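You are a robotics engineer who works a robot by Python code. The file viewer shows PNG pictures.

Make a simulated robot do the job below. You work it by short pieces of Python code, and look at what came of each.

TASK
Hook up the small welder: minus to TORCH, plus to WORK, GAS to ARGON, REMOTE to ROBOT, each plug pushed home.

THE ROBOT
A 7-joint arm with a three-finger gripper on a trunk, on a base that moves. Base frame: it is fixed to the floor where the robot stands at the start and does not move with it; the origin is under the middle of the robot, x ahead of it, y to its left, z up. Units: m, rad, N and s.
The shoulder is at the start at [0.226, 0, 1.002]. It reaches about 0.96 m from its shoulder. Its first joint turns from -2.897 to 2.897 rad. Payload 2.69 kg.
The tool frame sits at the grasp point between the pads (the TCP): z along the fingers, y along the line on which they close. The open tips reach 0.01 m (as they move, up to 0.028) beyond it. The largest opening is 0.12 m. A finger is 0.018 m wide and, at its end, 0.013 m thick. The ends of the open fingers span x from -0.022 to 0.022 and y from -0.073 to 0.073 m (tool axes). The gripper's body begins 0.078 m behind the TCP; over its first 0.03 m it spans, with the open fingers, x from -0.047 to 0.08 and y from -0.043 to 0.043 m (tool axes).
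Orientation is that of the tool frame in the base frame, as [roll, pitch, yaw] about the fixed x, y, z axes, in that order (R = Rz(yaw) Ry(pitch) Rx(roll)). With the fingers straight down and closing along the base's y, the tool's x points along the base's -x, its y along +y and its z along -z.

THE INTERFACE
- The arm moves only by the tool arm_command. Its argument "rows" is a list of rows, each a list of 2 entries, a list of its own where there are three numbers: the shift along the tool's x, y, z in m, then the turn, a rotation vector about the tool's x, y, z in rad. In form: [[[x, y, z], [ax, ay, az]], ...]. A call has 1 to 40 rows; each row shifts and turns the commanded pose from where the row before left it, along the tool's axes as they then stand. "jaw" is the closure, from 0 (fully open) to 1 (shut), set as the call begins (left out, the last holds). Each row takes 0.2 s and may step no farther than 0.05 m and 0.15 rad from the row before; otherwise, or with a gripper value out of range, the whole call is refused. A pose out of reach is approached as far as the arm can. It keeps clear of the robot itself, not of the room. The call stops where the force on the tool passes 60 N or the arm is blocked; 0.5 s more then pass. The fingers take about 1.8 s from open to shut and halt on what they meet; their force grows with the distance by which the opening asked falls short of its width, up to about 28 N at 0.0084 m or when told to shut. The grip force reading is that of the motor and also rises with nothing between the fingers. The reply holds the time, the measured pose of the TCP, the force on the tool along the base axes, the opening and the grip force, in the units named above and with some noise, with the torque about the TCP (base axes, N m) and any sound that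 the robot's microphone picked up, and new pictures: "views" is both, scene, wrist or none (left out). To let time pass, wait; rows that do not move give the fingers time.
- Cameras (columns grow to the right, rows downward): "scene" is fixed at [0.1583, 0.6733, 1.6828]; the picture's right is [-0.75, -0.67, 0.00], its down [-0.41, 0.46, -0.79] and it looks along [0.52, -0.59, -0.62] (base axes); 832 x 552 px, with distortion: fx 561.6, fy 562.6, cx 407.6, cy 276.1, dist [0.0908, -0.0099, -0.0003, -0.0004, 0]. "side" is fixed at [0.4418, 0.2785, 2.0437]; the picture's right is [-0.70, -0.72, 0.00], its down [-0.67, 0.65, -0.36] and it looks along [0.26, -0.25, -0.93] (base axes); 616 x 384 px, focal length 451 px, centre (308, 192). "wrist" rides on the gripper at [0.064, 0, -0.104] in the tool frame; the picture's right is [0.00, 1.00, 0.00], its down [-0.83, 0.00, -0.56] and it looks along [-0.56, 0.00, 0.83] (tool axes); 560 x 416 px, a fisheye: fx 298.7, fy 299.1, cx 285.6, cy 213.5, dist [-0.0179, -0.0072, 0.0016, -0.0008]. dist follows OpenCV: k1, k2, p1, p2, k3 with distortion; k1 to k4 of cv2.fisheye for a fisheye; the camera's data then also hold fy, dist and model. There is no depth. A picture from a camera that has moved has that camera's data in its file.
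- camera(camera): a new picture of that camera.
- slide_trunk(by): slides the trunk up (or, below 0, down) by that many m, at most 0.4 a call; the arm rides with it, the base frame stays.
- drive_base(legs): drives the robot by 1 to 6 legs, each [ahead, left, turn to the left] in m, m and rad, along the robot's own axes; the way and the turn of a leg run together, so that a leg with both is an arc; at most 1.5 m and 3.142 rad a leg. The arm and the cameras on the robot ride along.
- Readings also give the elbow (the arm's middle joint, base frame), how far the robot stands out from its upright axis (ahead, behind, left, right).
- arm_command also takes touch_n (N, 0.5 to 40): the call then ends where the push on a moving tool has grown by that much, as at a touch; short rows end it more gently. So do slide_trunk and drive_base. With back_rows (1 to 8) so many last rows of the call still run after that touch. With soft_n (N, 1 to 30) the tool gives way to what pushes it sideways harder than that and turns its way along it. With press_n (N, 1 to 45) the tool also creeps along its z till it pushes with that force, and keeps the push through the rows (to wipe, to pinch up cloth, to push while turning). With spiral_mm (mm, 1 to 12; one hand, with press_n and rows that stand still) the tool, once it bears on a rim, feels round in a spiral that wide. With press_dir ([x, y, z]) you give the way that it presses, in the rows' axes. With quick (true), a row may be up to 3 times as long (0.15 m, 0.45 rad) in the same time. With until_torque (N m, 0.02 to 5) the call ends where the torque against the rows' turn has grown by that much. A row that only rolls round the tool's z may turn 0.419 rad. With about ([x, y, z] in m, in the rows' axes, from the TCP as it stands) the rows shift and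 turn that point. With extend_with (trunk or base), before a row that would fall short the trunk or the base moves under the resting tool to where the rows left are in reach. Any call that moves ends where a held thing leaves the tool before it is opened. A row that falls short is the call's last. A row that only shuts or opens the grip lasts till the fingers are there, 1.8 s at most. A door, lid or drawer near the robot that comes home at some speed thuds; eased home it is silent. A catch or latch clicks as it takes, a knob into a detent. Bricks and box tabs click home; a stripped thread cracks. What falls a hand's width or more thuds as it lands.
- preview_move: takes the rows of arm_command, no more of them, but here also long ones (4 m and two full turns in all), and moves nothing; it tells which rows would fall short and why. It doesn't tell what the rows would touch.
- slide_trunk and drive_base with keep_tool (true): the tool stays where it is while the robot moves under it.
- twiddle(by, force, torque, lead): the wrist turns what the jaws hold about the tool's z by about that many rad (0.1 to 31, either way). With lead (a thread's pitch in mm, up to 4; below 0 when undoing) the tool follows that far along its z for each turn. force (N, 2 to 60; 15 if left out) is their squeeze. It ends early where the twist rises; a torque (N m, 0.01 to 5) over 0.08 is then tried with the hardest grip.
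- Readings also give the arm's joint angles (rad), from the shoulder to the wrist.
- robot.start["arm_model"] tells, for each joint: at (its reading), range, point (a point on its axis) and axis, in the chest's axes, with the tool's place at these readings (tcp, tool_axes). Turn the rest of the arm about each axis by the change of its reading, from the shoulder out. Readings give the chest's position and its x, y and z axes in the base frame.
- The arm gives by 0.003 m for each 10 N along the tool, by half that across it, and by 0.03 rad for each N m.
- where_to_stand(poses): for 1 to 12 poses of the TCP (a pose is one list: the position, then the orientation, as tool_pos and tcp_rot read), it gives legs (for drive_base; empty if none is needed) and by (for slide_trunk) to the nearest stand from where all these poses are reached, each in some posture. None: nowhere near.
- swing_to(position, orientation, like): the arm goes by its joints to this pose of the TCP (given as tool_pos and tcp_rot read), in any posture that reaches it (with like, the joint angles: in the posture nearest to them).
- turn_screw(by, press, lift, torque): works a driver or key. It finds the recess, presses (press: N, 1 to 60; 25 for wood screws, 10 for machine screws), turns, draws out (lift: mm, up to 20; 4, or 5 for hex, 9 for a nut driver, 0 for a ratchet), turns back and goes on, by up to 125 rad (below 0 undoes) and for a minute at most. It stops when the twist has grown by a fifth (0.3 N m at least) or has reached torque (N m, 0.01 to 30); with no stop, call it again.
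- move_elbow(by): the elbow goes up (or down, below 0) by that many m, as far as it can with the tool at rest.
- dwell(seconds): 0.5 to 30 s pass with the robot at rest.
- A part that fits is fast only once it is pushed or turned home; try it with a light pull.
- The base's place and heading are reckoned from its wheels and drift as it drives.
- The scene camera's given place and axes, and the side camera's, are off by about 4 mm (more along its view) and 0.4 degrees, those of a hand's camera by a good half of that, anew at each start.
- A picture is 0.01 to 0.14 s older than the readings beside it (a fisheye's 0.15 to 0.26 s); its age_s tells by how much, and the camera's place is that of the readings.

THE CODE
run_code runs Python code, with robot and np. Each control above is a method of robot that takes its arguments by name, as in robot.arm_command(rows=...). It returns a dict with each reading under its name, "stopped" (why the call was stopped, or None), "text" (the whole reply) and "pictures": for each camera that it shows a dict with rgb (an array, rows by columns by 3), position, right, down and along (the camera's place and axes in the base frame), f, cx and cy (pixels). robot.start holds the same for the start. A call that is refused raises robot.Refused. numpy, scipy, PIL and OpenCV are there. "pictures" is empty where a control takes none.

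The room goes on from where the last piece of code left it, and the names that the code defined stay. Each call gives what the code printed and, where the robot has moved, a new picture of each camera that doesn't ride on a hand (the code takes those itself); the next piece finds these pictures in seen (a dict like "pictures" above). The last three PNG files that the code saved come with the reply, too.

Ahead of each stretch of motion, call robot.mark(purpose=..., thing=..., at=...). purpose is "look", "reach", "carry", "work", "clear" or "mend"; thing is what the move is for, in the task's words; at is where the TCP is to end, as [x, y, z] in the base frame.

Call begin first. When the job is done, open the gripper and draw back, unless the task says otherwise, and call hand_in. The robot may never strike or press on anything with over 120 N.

Request:
begin()

```text
The code runs in /workdir/runs/start0.
time_s: 0.0
tool_pos: [0.3706, 0.3329, 1.0004]
tcp_rot: [3.141, 0.0, 3.14]
ft_force: [-0.4, 0.2, -0.4]
moment: [0.01, 0.01, 0.02]
gripper_width: 0.1199
grasp_force: 0.0
joint angles: [-0.086, 1.805, -1.04, 2.061, -1.093, 1.901, -0.85]
elbow: [0.5689, 0.06, 1.1019]
trunk travel left (down, up): [-0.579, 0.034]
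robot x, y, heading: [0.0041, -0.0011, -0.002]
stands out: [0.64, 0.306, 0.414, 0.306]
chest position: [0.1263, -0.0, 1.004]
chest axes: [[1.0, 0.0, 0.0], [0.0, 1.0, 0.0], [0.0, 0.0, 1.0]]
at 0 s; pictures: scene, side
```

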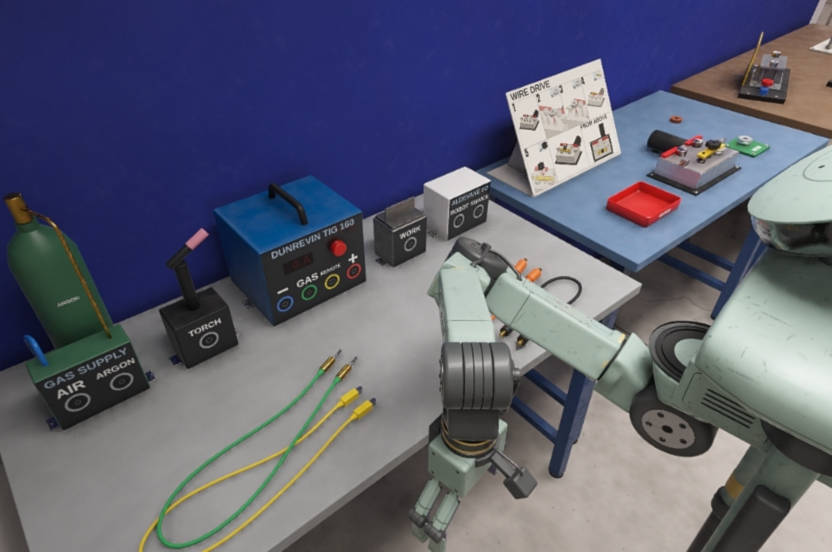

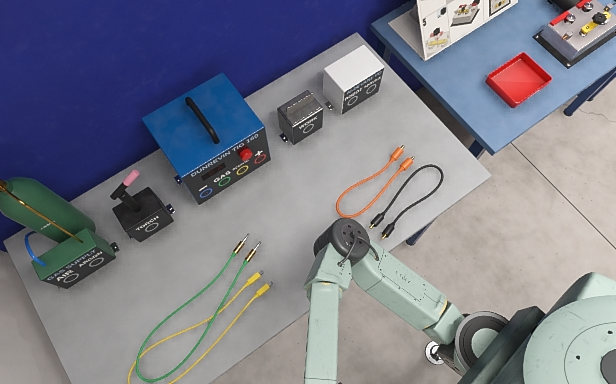

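```python
import cv2, json
from PIL import Image
print(robot.start.keys())
for k,v in robot.start.items():
    if k not in('pictures',): print(k, v)
P=robot.start['pictures']
for k,v in P.items():
    print(k,{a:b for a,b in v.items() if a!='rgb'})
def crop(pic,x0,y0,x1,y1,s,name):
    im=pic['rgb'] if isinstance(pic,dict) else pic
    c=np.ascontiguousarray(im[y0:y1,x0:x1])
    c=cv2.resize(c,None,fx=s,fy=s,interpolation=cv2.INTER_CUBIC)
    Image.fromarray(c).save(name)
crop(P['scene'],0,150,520,450,3,'a.png')
crop(P['side'],100,30,460,384,4,'b.png')
w=robot.camera(camera='wrist')
print(w.keys()); print({a:b for a,b in w['pictures']['wrist'].items() if a!='rgb'})
crop(w['pictures']['wrist'],0,0,560,416,2,'c.png')
```

```text
dict_keys(['stopped', 'text', 'time_s', 'tool_pos', 'tcp_rot', 'ft_force', 'moment', 'gripper_width', 'grasp_force', 'joint angles', 'elbow', 'trunk travel left (down, up)', 'robot x, y, heading', 'stands out', 'chest position', 'chest axes', 'pictures', 'arm_model'])
stopped None
text time_s: 0.0
tool_pos: [0.3706, 0.3329, 1.0004]
tcp_rot: [3.141, 0.0, 3.14]
ft_force: [-0.4, 0.2, -0.4]
moment: [0.01, 0.01, 0.02]
gripper_width: 0.1199
grasp_force: 0.0
joint angles: [-0.086, 1.805, -1.04, 2.061, -1.093, 1.901, -0.85]
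elbow: [0.5689, 0.06, 1.1019]
trunk travel left (down, up): [-0.579, 0.034]
robot x, y, heading: [0.0041, -0.0011, -0.002]
stands out: [0.64, 0.306, 0.414, 0.306]
chest position: [0.1263, -0.0, 1.004]
chest axes: [[1.0, 0.0, 0.0], [0.0, 1.0, 0.0], [0.0, 0.0, 1.0]]
time_s 0.0
tool_pos [0.3706, 0.3329, 1.0004]
tcp_rot [3.141, 0.0, 3.14]
ft_force [-0.4, 0.2, -0.4]
moment [0.01, 0.01, 0.02]
gripper_width 0.1199
grasp_force 0.0
joint angles [-0.086, 1.805, -1.04, 2.061, -1.093, 1.901, -0.85]
elbow [0.5689, 0.06, 1.1019]
trunk travel left (down, up) [-0.579, 0.034]
robot x, y, heading [0.0041, -0.0011, -0.002]
stands out [0.64, 0.306, 0.414, 0.306]
chest position [0.1263, -0.0, 1.004]
chest axes [[1.0, 0.0, 0.0], [0.0, 1.0, 0.0], [0.0, 0.0, 1.0]]
arm_model {'at': [-0.08587, 1.80432, -1.04091, 2.06141, -1.09188, 1.90136, -0.84928], 'range': [[-2.86234, 2.86234], [-1.15192, 2.16421], [-2.56563, 2.56563], [0.03491, 2.56563], [-2.86234, 2.86234], [-2.00713, 2.00713], [-3.00197, 3.00197]], 'point': [[0.1, 0.0, 0.1], [0.1, 0.0, 0.0], [0.2047, 0.009, 0.025], [0.4422, 0.06, 0.1006], [0.3973, 0.1585, 0.1534], [0.2444, 0.3324, 0.2329], [0.2444, 0.3324, 0.1629]], 'axis': [[0.0, 0.0, -1.0], [0.0857, -0.9963, 0.0], [0.9693, 0.0834, 0.2313], [-0.1556, -0.5206, 0.8395], [-0.6246, 0.7102, 0.3247], [-0.7509, -0.6604, 0.0001], [-0.0001, -0.0001, -1.0]], 'slides': [False, False, False, False, False, False, False], 'tcp': [0.2443, 0.3324, -0.0025], 'tool_axes': [[-1.0, 0.0001, 0.0001], [0.0001, 1.0, -0.0001], [-0.0001, -0.0001, -1.0]]}
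scene {'position': array([0.1583, 0.6733, 1.6828]), 'right': array([-0.7461, -0.6659,  0.    ]), 'down': array([-0.4117,  0.4613, -0.786 ]), 'along': array([ 0.5233, -0.5864, -0.6183]), 'f': 561.6, 'cx': 407.6, 'cy': 276.1, 'fy': 562.6, 'dist': array([ 0.0908, -0.0099, -0.0003, -0.0004,  0.    ]), 'model': 'radial', 'age_s': 0.092}
wrist {'position': array([0.3067, 0.3305, 1.1044]), 'right': array([-4.6e-03,  1.0e+00, -5.0e-04]), 'down': array([0.831 , 0.0041, 0.5562]), 'along': array([ 0.5562,  0.0022, -0.831 ]), 'f': 298.7, 'cx': 285.6, 'cy': 213.5, 'fy': 299.1, 'dist': array([-0.0179, -0.0072,  0.0016, -0.0008]), 'model': 'fisheye', 'age_s': 0.225}
side {'position': array([0.4418, 0.2785, 2.0437]), 'right': array([-0.6988, -0.7153,  0.    ]), 'down': array([-0.6664,  0.6511, -0.3633]), 'along': array([ 0.2598, -0.2538, -0.9317]), 'f': 451.1, 'cx': 308.0, 'cy': 192.0, 'age_s': 0.056}
dict_keys(['stopped', 'text', 'taken', 'pictures'])
{'position': array([0.3067, 0.3305, 1.1044]), 'right': array([-4.6e-03,  1.0e+00, -5.0e-04]), 'down': array([0.831 , 0.0041, 0.5562]), 'along': array([ 0.5562,  0.0022, -0.831 ]), 'f': 298.7, 'cx': 285.6, 'cy': 213.5, 'fy': 299.1, 'dist': array([-0.0179, -0.0072,  0.0016, -0.0008]), 'model': 'fisheye', 'age_s': 0.225}
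at 0 s; pictures: a.png, b.png, c.png
```

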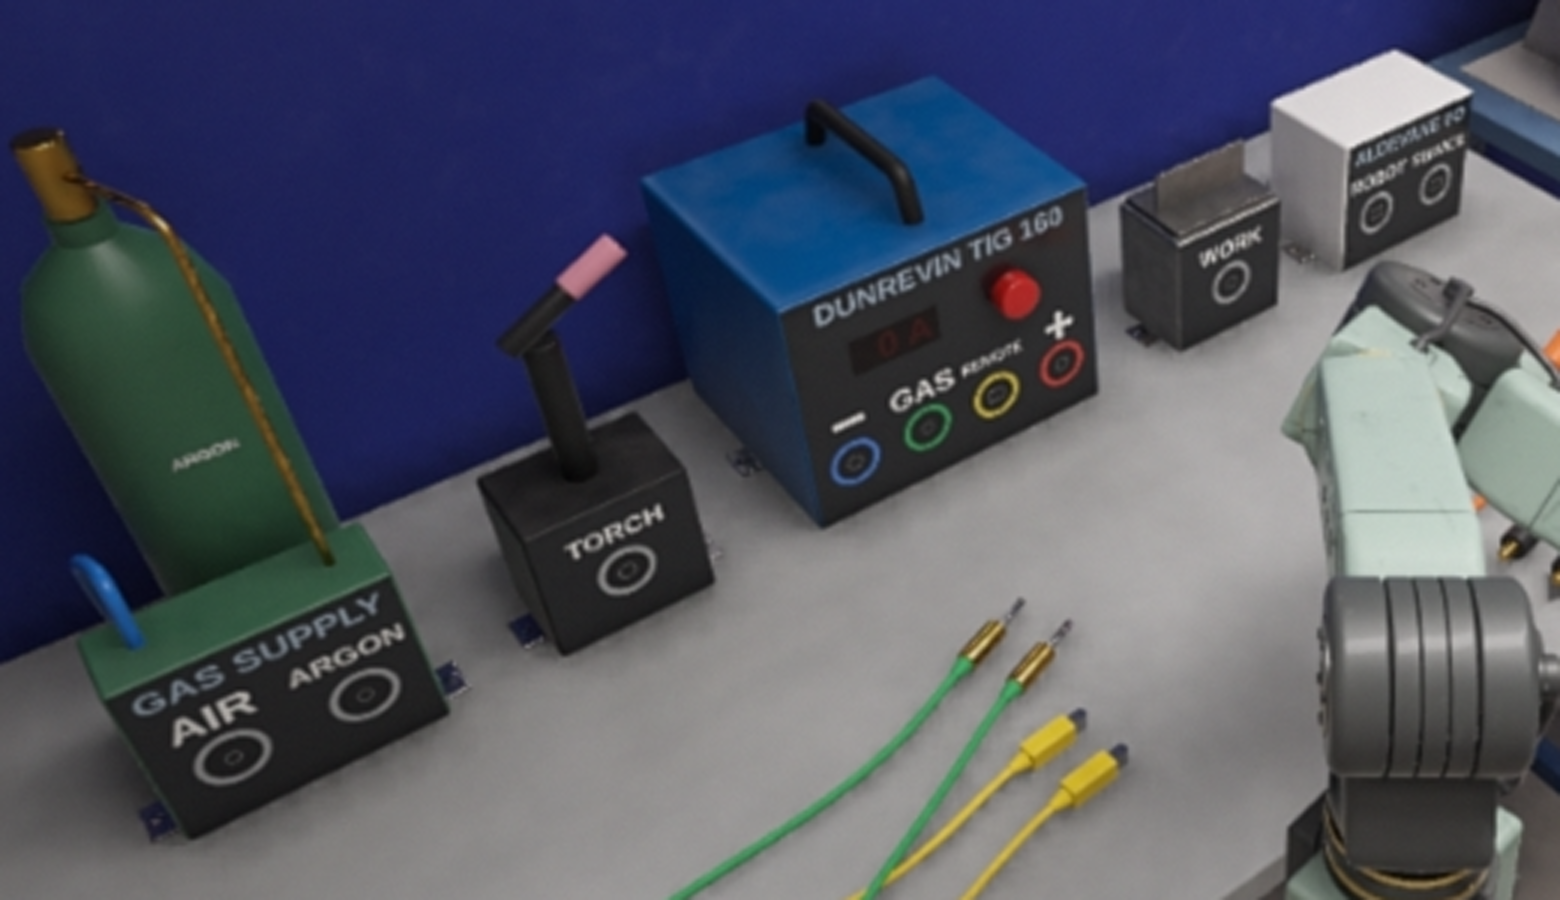

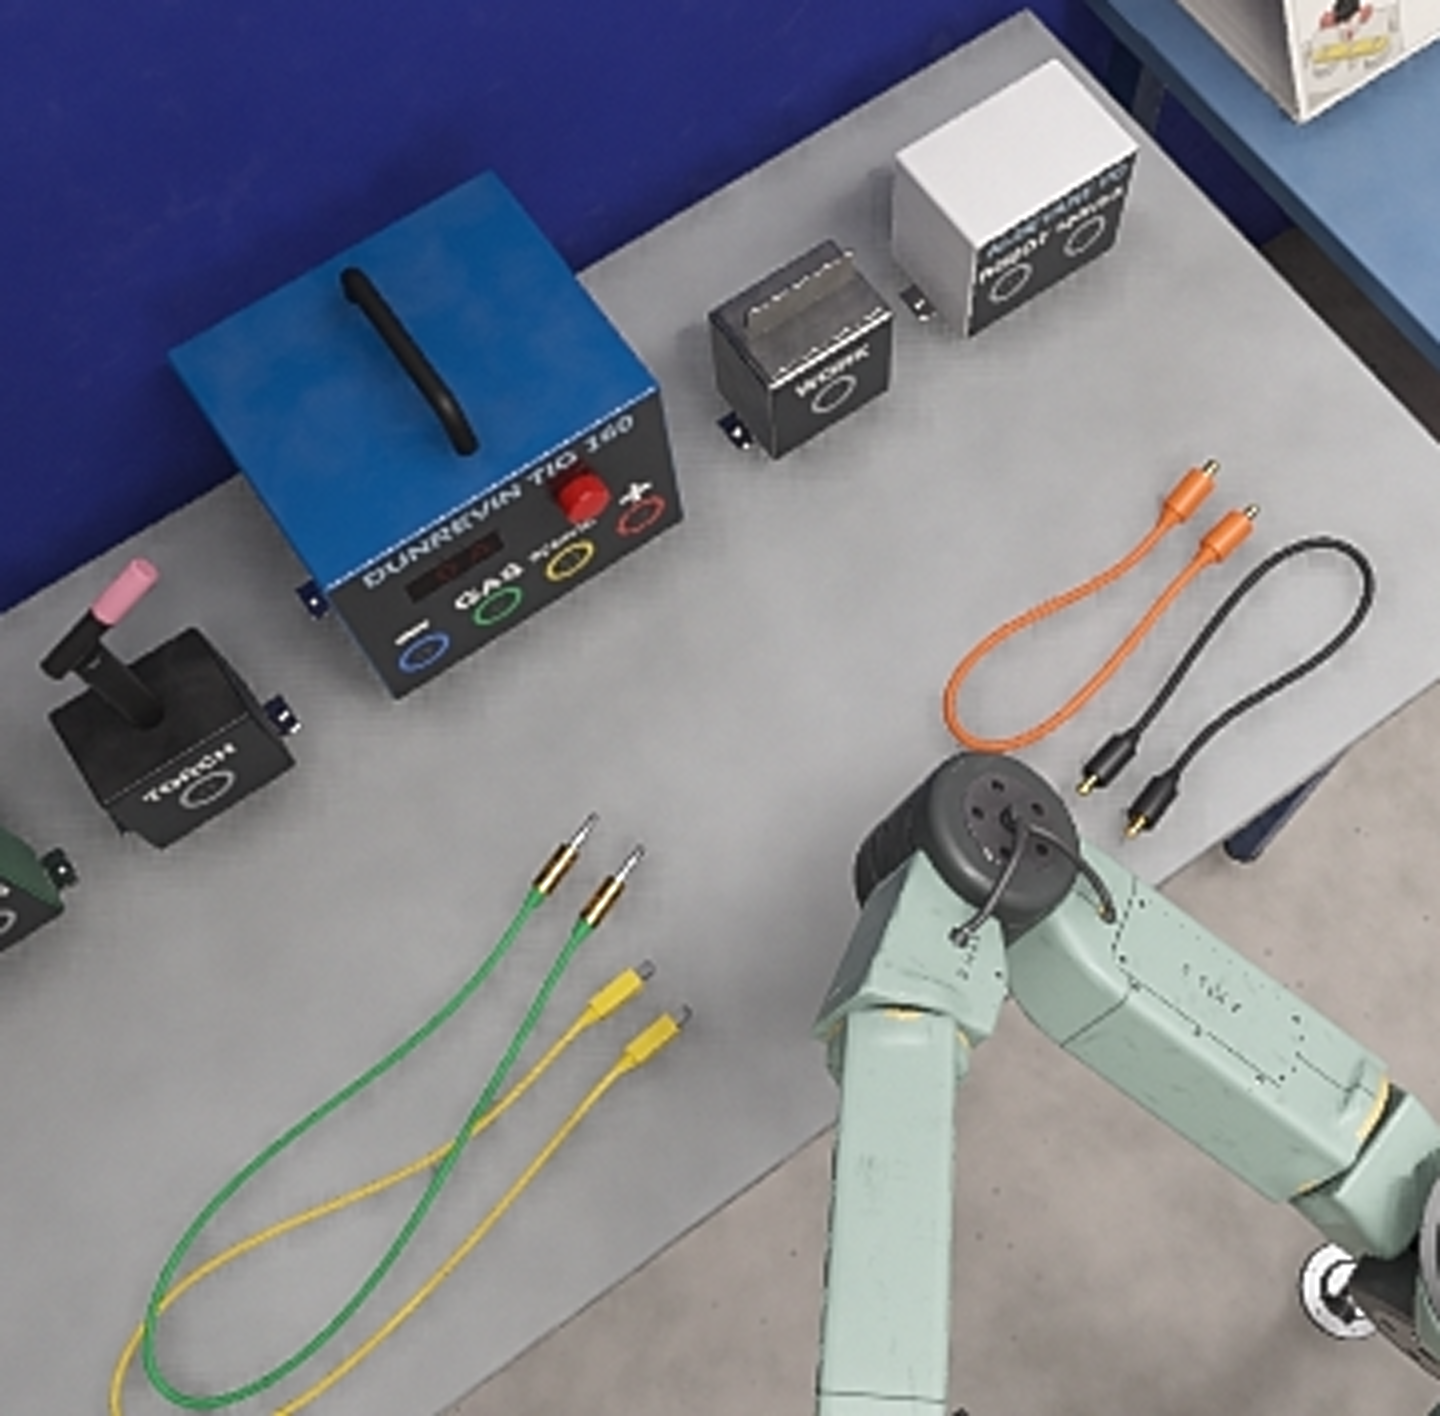

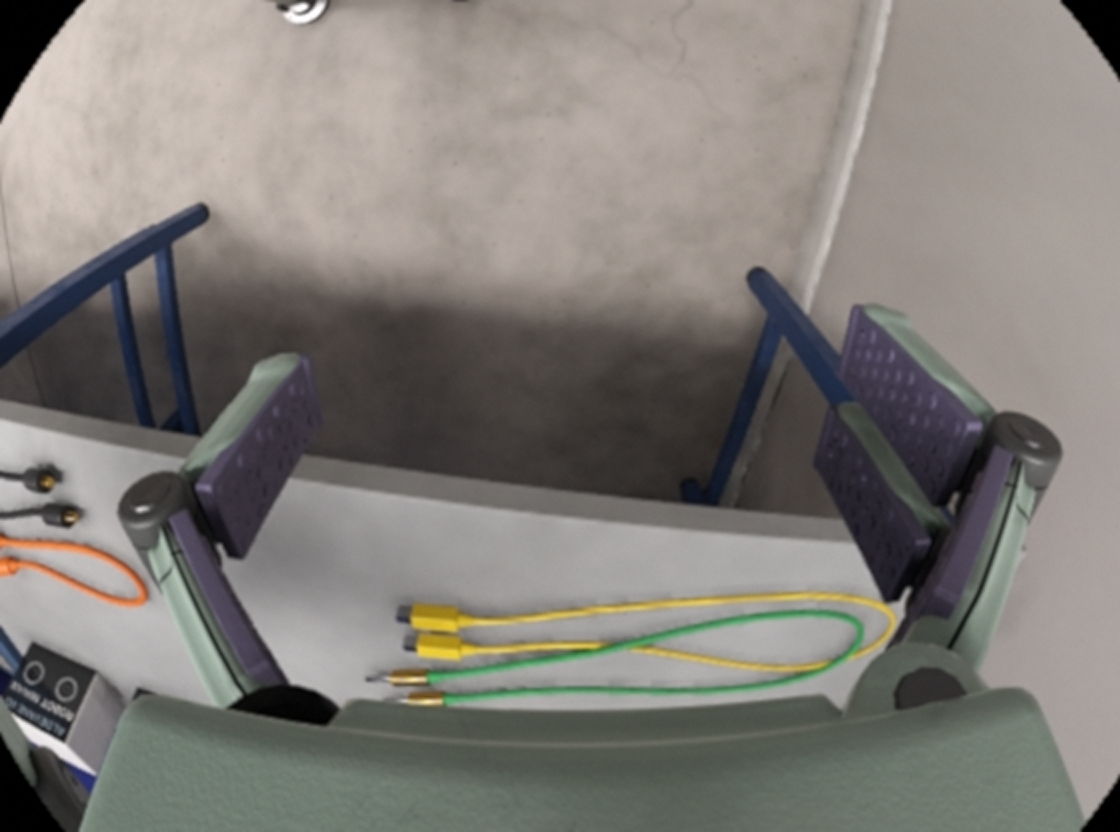

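```python
from scipy.spatial.transform import Rotation as Rot
np.set_printoptions(precision=4,suppress=True,linewidth=150)
def camR(c): return np.array([c['right'],c['down'],c['along']],float)
def K(c): return np.array([[c['f'],0,c['cx']],[0,c.get('fy',c['f']),c['cy']],[0,0,1.]])
def ray(c,u,v):
    p=np.array([[[u,v]]],float)
    m=c.get('model')
    if m=='fisheye':
        x=(u-c['cx'])/c['f'];y=(v-c['cy'])/c['fy'];td=np.hypot(x,y);t=td;k=c['dist']
        for i in range(20): t=td/(1+k[0]*t**2+k[1]*t**4+k[2]*t**6+k[3]*t**8)
        d=np.array([x/max(td,1e-9)*np.sin(t),y/max(td,1e-9)*np.sin(t),np.cos(t)])
    else:
        q=cv2.undistortPoints(p,K(c),np.array(c['dist']) if 'dist' in c else None)[0,0]
        d=np.array([q[0],q[1],1.])
    d=camR(c).T@d
    return d/np.linalg.norm(d)
def proj(c,X):
    X=np.atleast_2d(np.array(X,float)); q=(X-np.array(c['position']))@camR(c).T
    if c.get('model')=='fisheye':
        r=np.hypot(q[:,0],q[:,1]);t=np.arctan2(r,q[:,2]);k=c['dist']
        td=t*(1+k[0]*t**2+k[1]*t**4+k[2]*t**6+k[3]*t**8)
        o=np.c_[c['cx']+c['f']*td*q[:,0]/np.maximum(r,1e-12),c['cy']+c['fy']*td*q[:,1]/np.maximum(r,1e-12)]
    else:
        o=cv2.projectPoints(q,np.zeros(3),np.zeros(3),K(c),np.array(c['dist']) if 'dist' in c else None)[0][:,0]
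    return o if len(o)>1 else o[0]
def tri(*obs):
    A=np.zeros((3,3));b=np.zeros(3)
    for c,u,v in obs:
        d=ray(c,u,v);M=np.eye(3)-np.outer(d,d);A+=M;b+=M@np.array(c['position'])
    X=np.linalg.solve(A,b)
    return X,[np.round(proj(c,X)-[u,v],2) for c,u,v in obs]
def onz(c,u,v,z):
    d=ray(c,u,v);p=np.array(c['position']);return p+d*(z-p[2])/d[2]
def onplane(c,u,v,p0,n):
    d=ray(c,u,v);p=np.array(c['position']);return p+d*((np.array(p0)-p)@n)/(d@n)
def snap(name,n=4):
    L=[robot.camera(camera=name)['pictures'][name] for i in range(n)]
    o=dict(L[-1]);o['rgb']=np.clip(np.mean([l['rgb'].astype(float) for l in L],0)+.5,0,255).astype(np.uint8)
    for k in('position','right','down','along'): o[k]=np.mean([l[k] for l in L],0)
    return o
def zoom(pic,x0,y0,x1,y1,s,name=None,gamma=1,pts=None,step=10):
    im=pic['rgb'] if isinstance(pic,dict) else pic
    x0=max(0,int(x0));y0=max(0,int(y0));x1=int(x1);y1=int(y1)
    c=np.ascontiguousarray(im[y0:y1,x0:x1])
    if gamma!=1: c=(255*(c/255.)**gamma).astype(np.uint8)
    c=cv2.resize(c,None,fx=s,fy=s,interpolation=cv2.INTER_CUBIC)
    for x in range((x0//step+1)*step,x1,step):
        X=int((x-x0+.5)*s);cv2.line(c,(X,0),(X,8),(255,255,0),1);cv2.putText(c,str(x),(X-12,20),0,.4,(255,255,0),1)
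    for y in range((y0//step+1)*step,y1,step):
        Y=int((y-y0+.5)*s);cv2.line(c,(0,Y),(8,Y),(255,255,0),1);cv2.putText(c,str(y),(10,Y+4),0,.4,(255,255,0),1)
    if pts is not None:
        for p in np.atleast_2d(pts):
            cv2.drawMarker(c,(int(round((p[0]-x0+.5)*s-.5)),int(round((p[1]-y0+.5)*s-.5))),(255,0,255),cv2.MARKER_CROSS,7,1)
    if name: Image.fromarray(c).save(name)
    return c
S0=snap('scene',8);D0=snap('side',8);W0=snap('wrist',6)
zoom(S0,250,200,390,335,9,'a.png',.7)
zoom(S0,360,155,505,280,9,'b.png',.7)
zoom(S0,20,280,250,440,6,'c.png',.7)
```

```text
at 0 s; pictures: a.png, b.png, c.png
```

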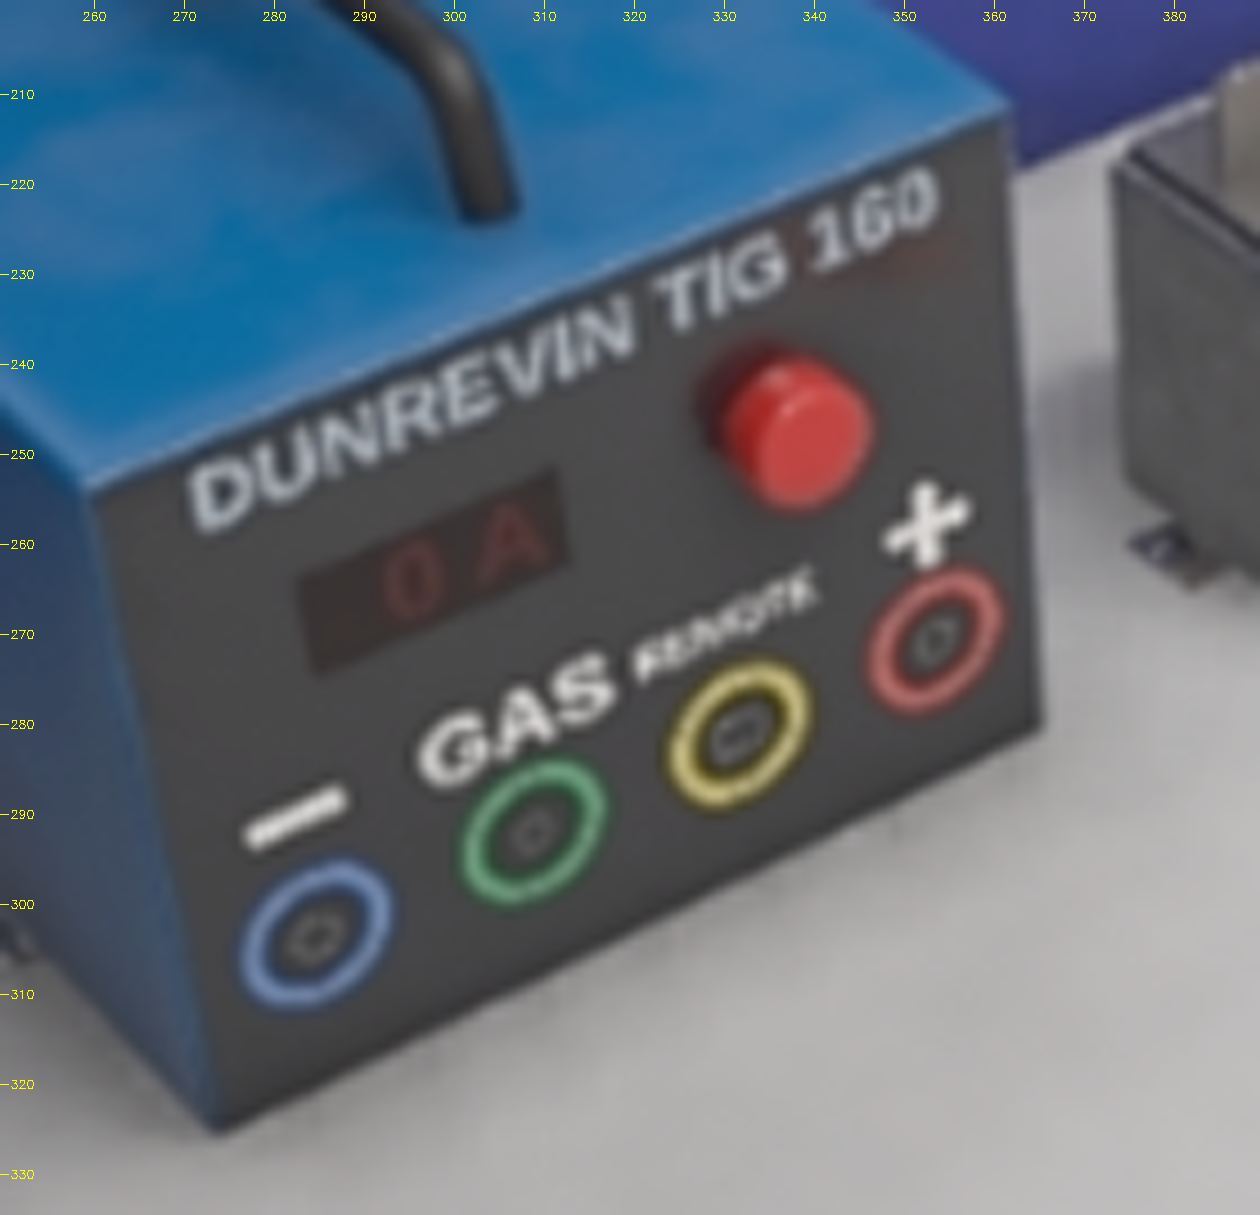

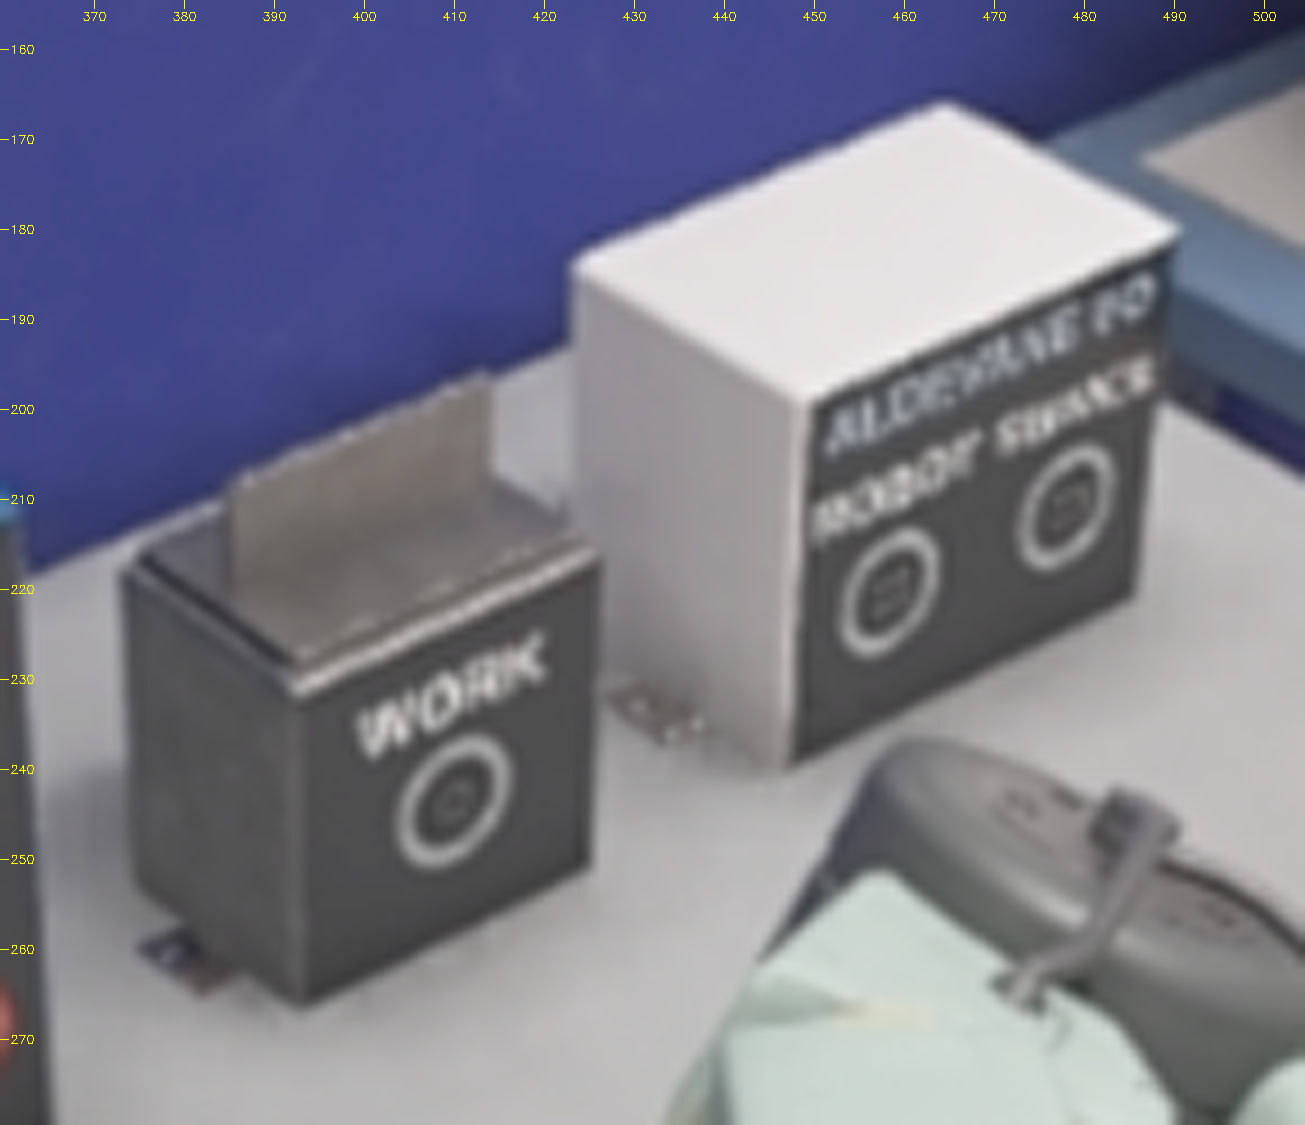

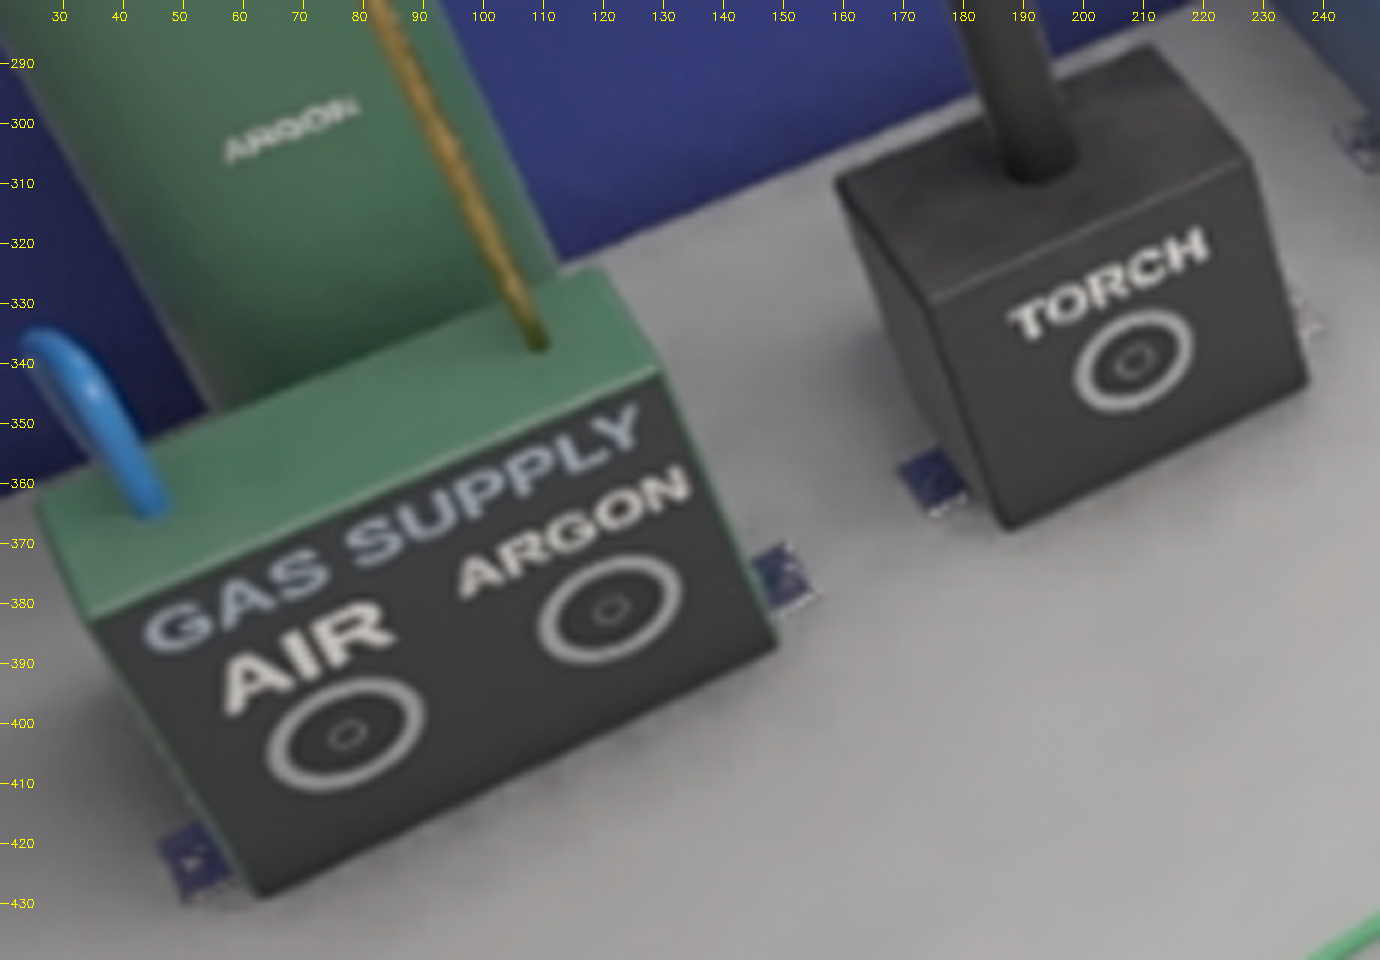

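```python
zoom(D0,135,65,285,215,8,'a.png',.7)
zoom(D0,270,25,400,155,9,'b.png',.7)
zoom(D0,20,175,190,300,8,'c.png',.7)
```

```text
at 0 s; pictures: a.png, b.png, c.png
```

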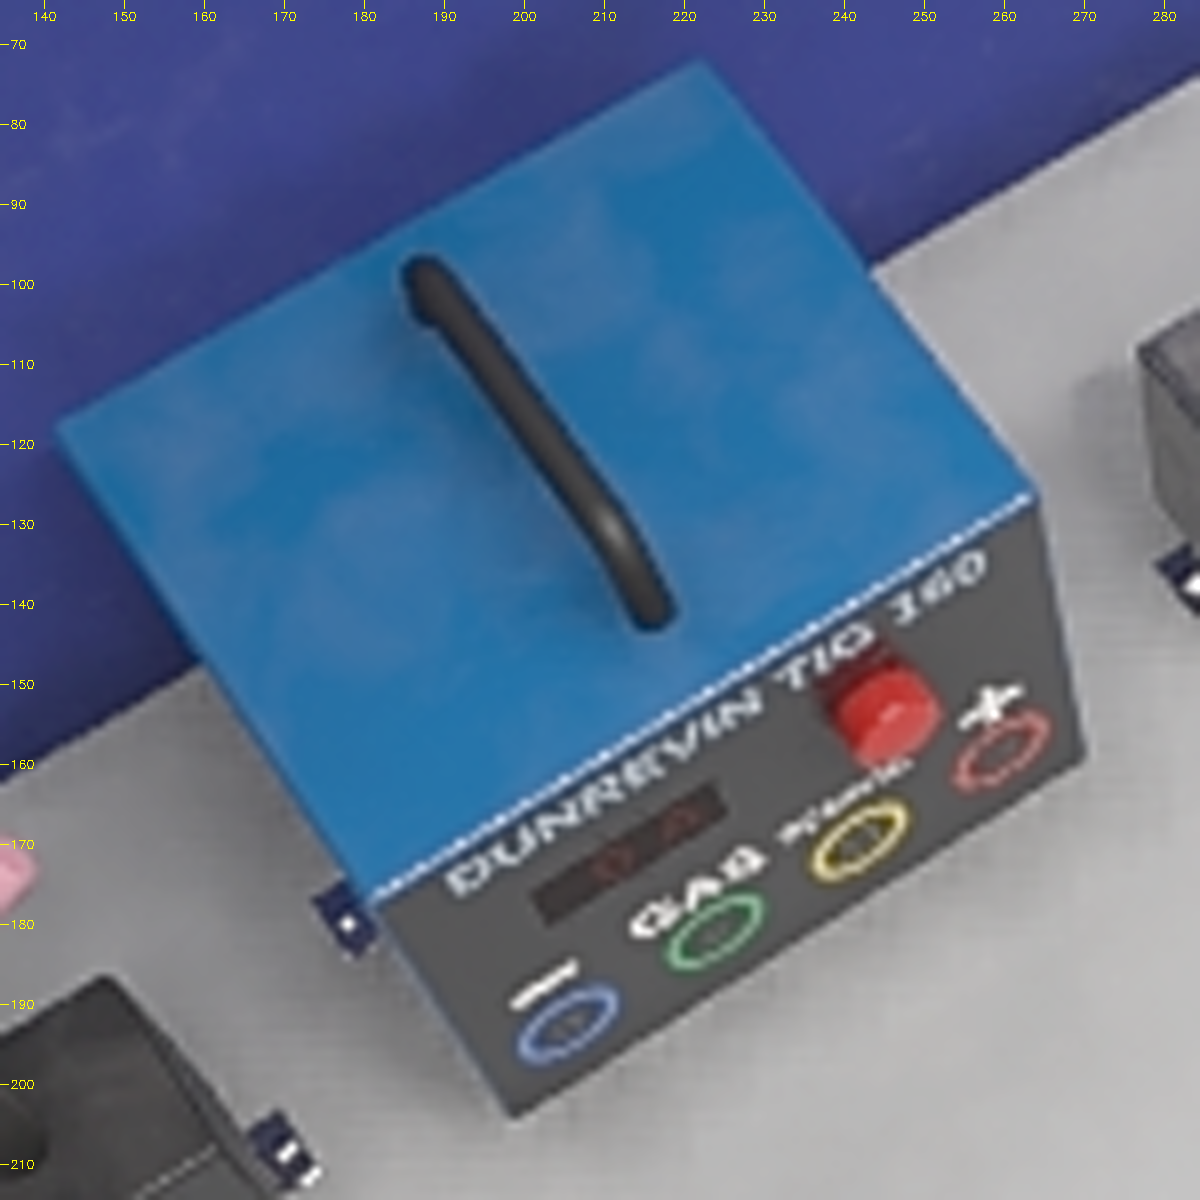

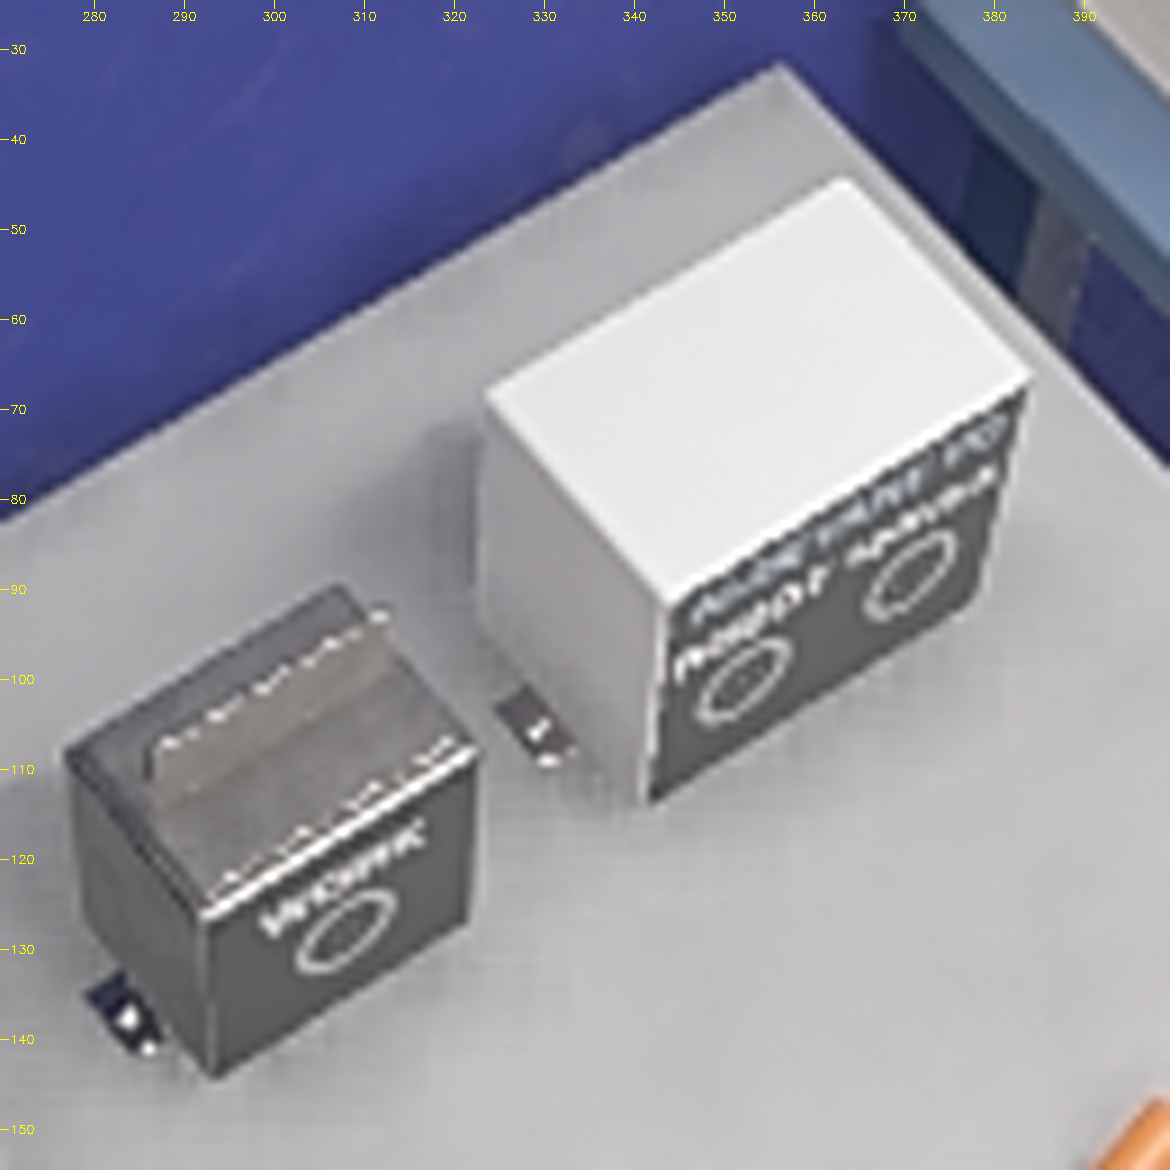

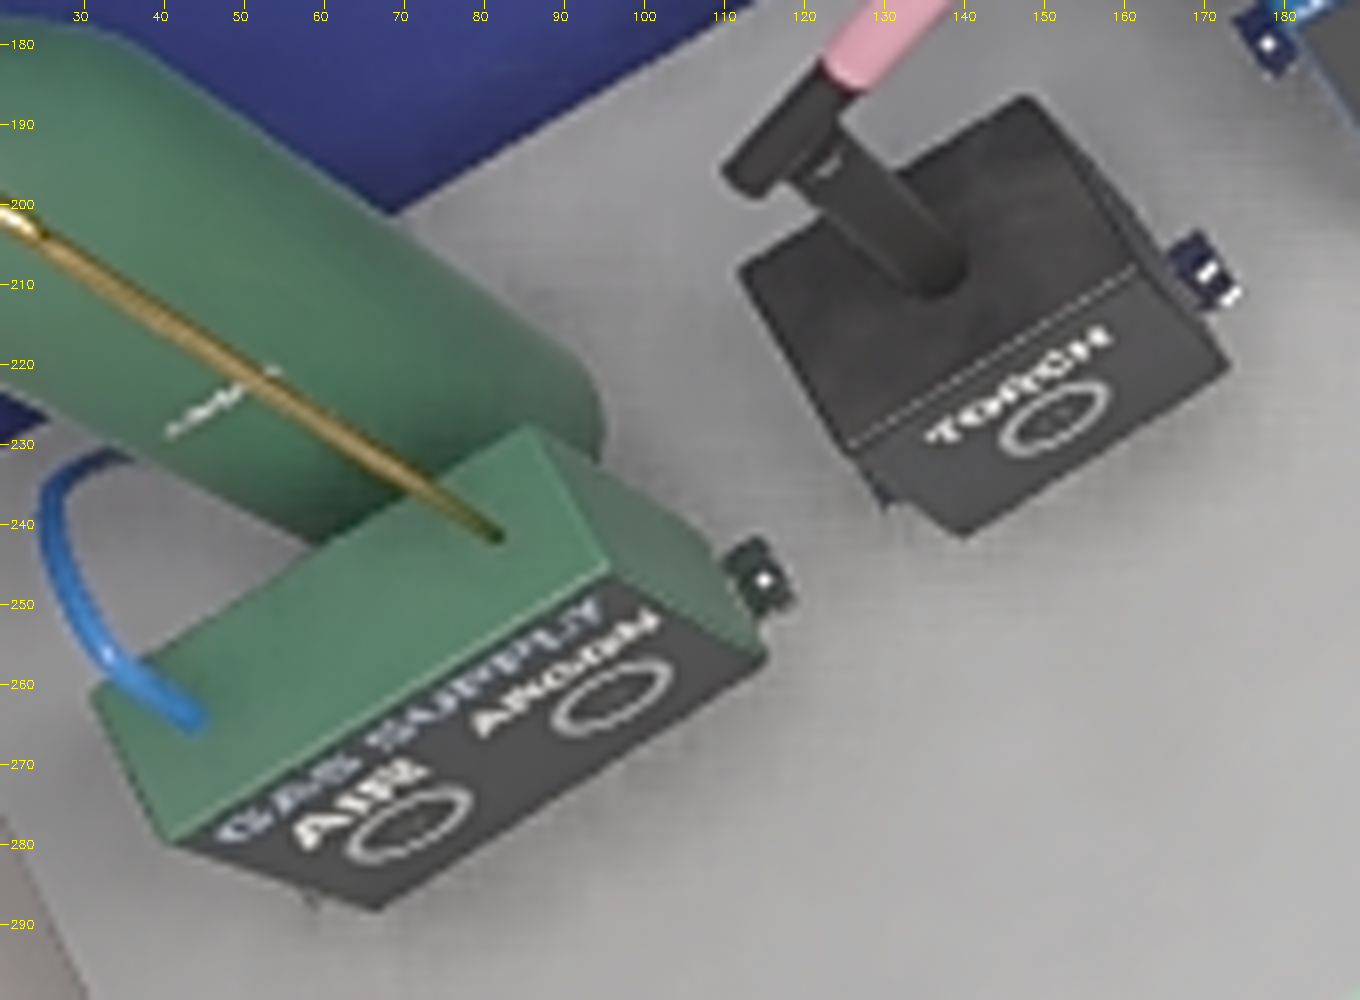

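```python
def Z(x0,y0,s): return lambda X,Y:(x0+(X+.5)/s-.5,y0+(Y+.5)/s-.5)
sa,sb,sc=Z(250,200,9),Z(360,155,9),Z(20,280,6)
da,db,dc=Z(135,65,8),Z(270,25,9),Z(20,175,8)
F={'minus':(sa(316,935),da(567,1024)),'gas':(sa(533,832),da(715,932)),'remote':(sa(739,734),da(859,841)),'plus':(sa(935,640),da(1001,752)),
'w_bl':(sa(218,1137),da(512,1119)),'w_br':(sa(1045,728),da(1087,759)),'w_tl':(sa(88,490),da(368,905)),'w_tr':(sa(1008,108),da(1036,493)),
'work':(sb(454,801),db(346,931)),'robot':(sb(889,593),db(744,680)),'service':(sb(1067,507),db(910,575)),
'k_bl':(sb(302,1011),db(214,1081)),'k_br':(sb(592,866),db(470,921)),
'r_bl':(sb(786,770),db(647,805)),'r_br':(sb(1136,596),db(977,601)),'r_tl':(sb(803,403),db(665,603)),'r_tr':(sb(1181,230),db(1033,374)),'r_tbl':(sb(571,263),db(484,396)),'r_tbr':(sb(945,101),db(843,177)),
'torch':(sc(1134,360),dc(1053,418)),'argon':(sc(610,608),dc(611,697)),'air':(sc(346,733),dc(409,825)),
't_bl':(sc(1007,532),dc(962,539)),'t_br':(sc(1310,384),dc(1231,369)),'g_bl':(sc(259,900),dc(375,913)),'g_br':(sc(779,645),dc(768,659)),'g_tl':(sc(90,618),dc(168,842)),'g_tr':(sc(660,368),dc(610,568))}
T={}
for k,(a,b) in F.items():
    T[k],r=tri((S0,*a),(D0,*b));print(k,T[k],r)
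zoom(S0,300,335,390,430,12,'a.png',.8)
zoom(D0,215,220,290,305,13,'b.png',.8)
zoom(D0,325,135,455,250,10,'c.png',.8)
```

```text
minus [0.959  0.1679 0.8923] [array([0.7 , 0.11]), array([-0.54,  0.01])]
gas [0.9493 0.1095 0.8931] [array([0.69, 0.1 ]), array([-0.53,  0.  ])]
remote [0.9401 0.0512 0.8937] [array([0.58, 0.09]), array([-0.45,  0.  ])]
plus [ 0.9305 -0.0071  0.8946] [array([0.55, 0.08]), array([-0.43, -0.  ])]
w_bl [0.9655 0.2001 0.8457] [array([0.59, 0.09]), array([-0.44,  0.03])]
w_br [ 0.9256 -0.0388  0.8496] [array([0.55, 0.07]), array([-0.43, -0.  ])]
w_tl [0.9663 0.1999 1.0361] [array([0.5 , 0.09]), array([-0.39,  0.03])]
w_tr [ 0.9287 -0.0407  1.0379] [array([0.23, 0.04]), array([-0.18,  0.02])]
work [ 0.9041 -0.1722  0.8968] [array([0.3 , 0.04]), array([-0.23,  0.01])]
robot [ 0.8788 -0.3311  0.8982] [array([0.14, 0.02]), array([-0.09,  0.03])]
service [ 0.867  -0.3992  0.9003] [array([-0.13,  0.01]), array([0.15, 0.06])]
k_bl [ 0.9131 -0.1202  0.8502] [array([0.31, 0.05]), array([-0.23,  0.02])]
k_br [ 0.8957 -0.2217  0.8526] [array([0.33, 0.04]), array([-0.25,  0.01])]
r_bl [ 0.8859 -0.2967  0.8513] [array([0.28, 0.03]), array([-0.21,  0.01])]
r_br [ 0.8612 -0.434   0.8554] [array([0.24, 0.02]), array([-0.17,  0.01])]
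r_tl [ 0.8856 -0.2935  0.9744] [array([-0.08,  0.01]), array([0.11, 0.06])]
r_tr [ 0.862  -0.4367  0.9772] [array([-0.2,  0. ]), array([0.21, 0.07])]
r_tbl [ 0.9777 -0.305   0.9788] [array([0.28, 0.03]), array([-0.22,  0.01])]
r_tbr [ 0.9536 -0.4455  0.9833] [array([-0.14,  0.  ]), array([0.17, 0.06])]
torch [0.9849 0.3339 0.8912] [array([0.87, 0.13]), array([-0.64,  0.05])]
argon [1.0099 0.4937 0.8902] [array([1.13, 0.13]), array([-0.77,  0.1 ])]
air [1.0206 0.564  0.8898] [array([1.28, 0.12]), array([-0.83,  0.13])]
t_bl [0.9944 0.385  0.8444] [array([1.18, 0.14]), array([-0.84,  0.06])]
t_br [0.9778 0.2811 0.845 ] [array([0.94, 0.13]), array([-0.69,  0.03])]
g_bl [1.0271 0.5999 0.844 ] [array([1.53, 0.1 ]), array([-0.96,  0.16])]
g_br [1.0066 0.4568 0.8432] [array([0.95, 0.11]), array([-0.65,  0.08])]
g_tl [1.0291 0.5999 0.9645] [array([1.33, 0.14]), array([-0.86,  0.16])]
g_tr [1.0066 0.457  0.9656] [array([1.28, 0.17]), array([-0.9,  0.1])]
at 0 s; pictures: a.png, b.png, c.png
```

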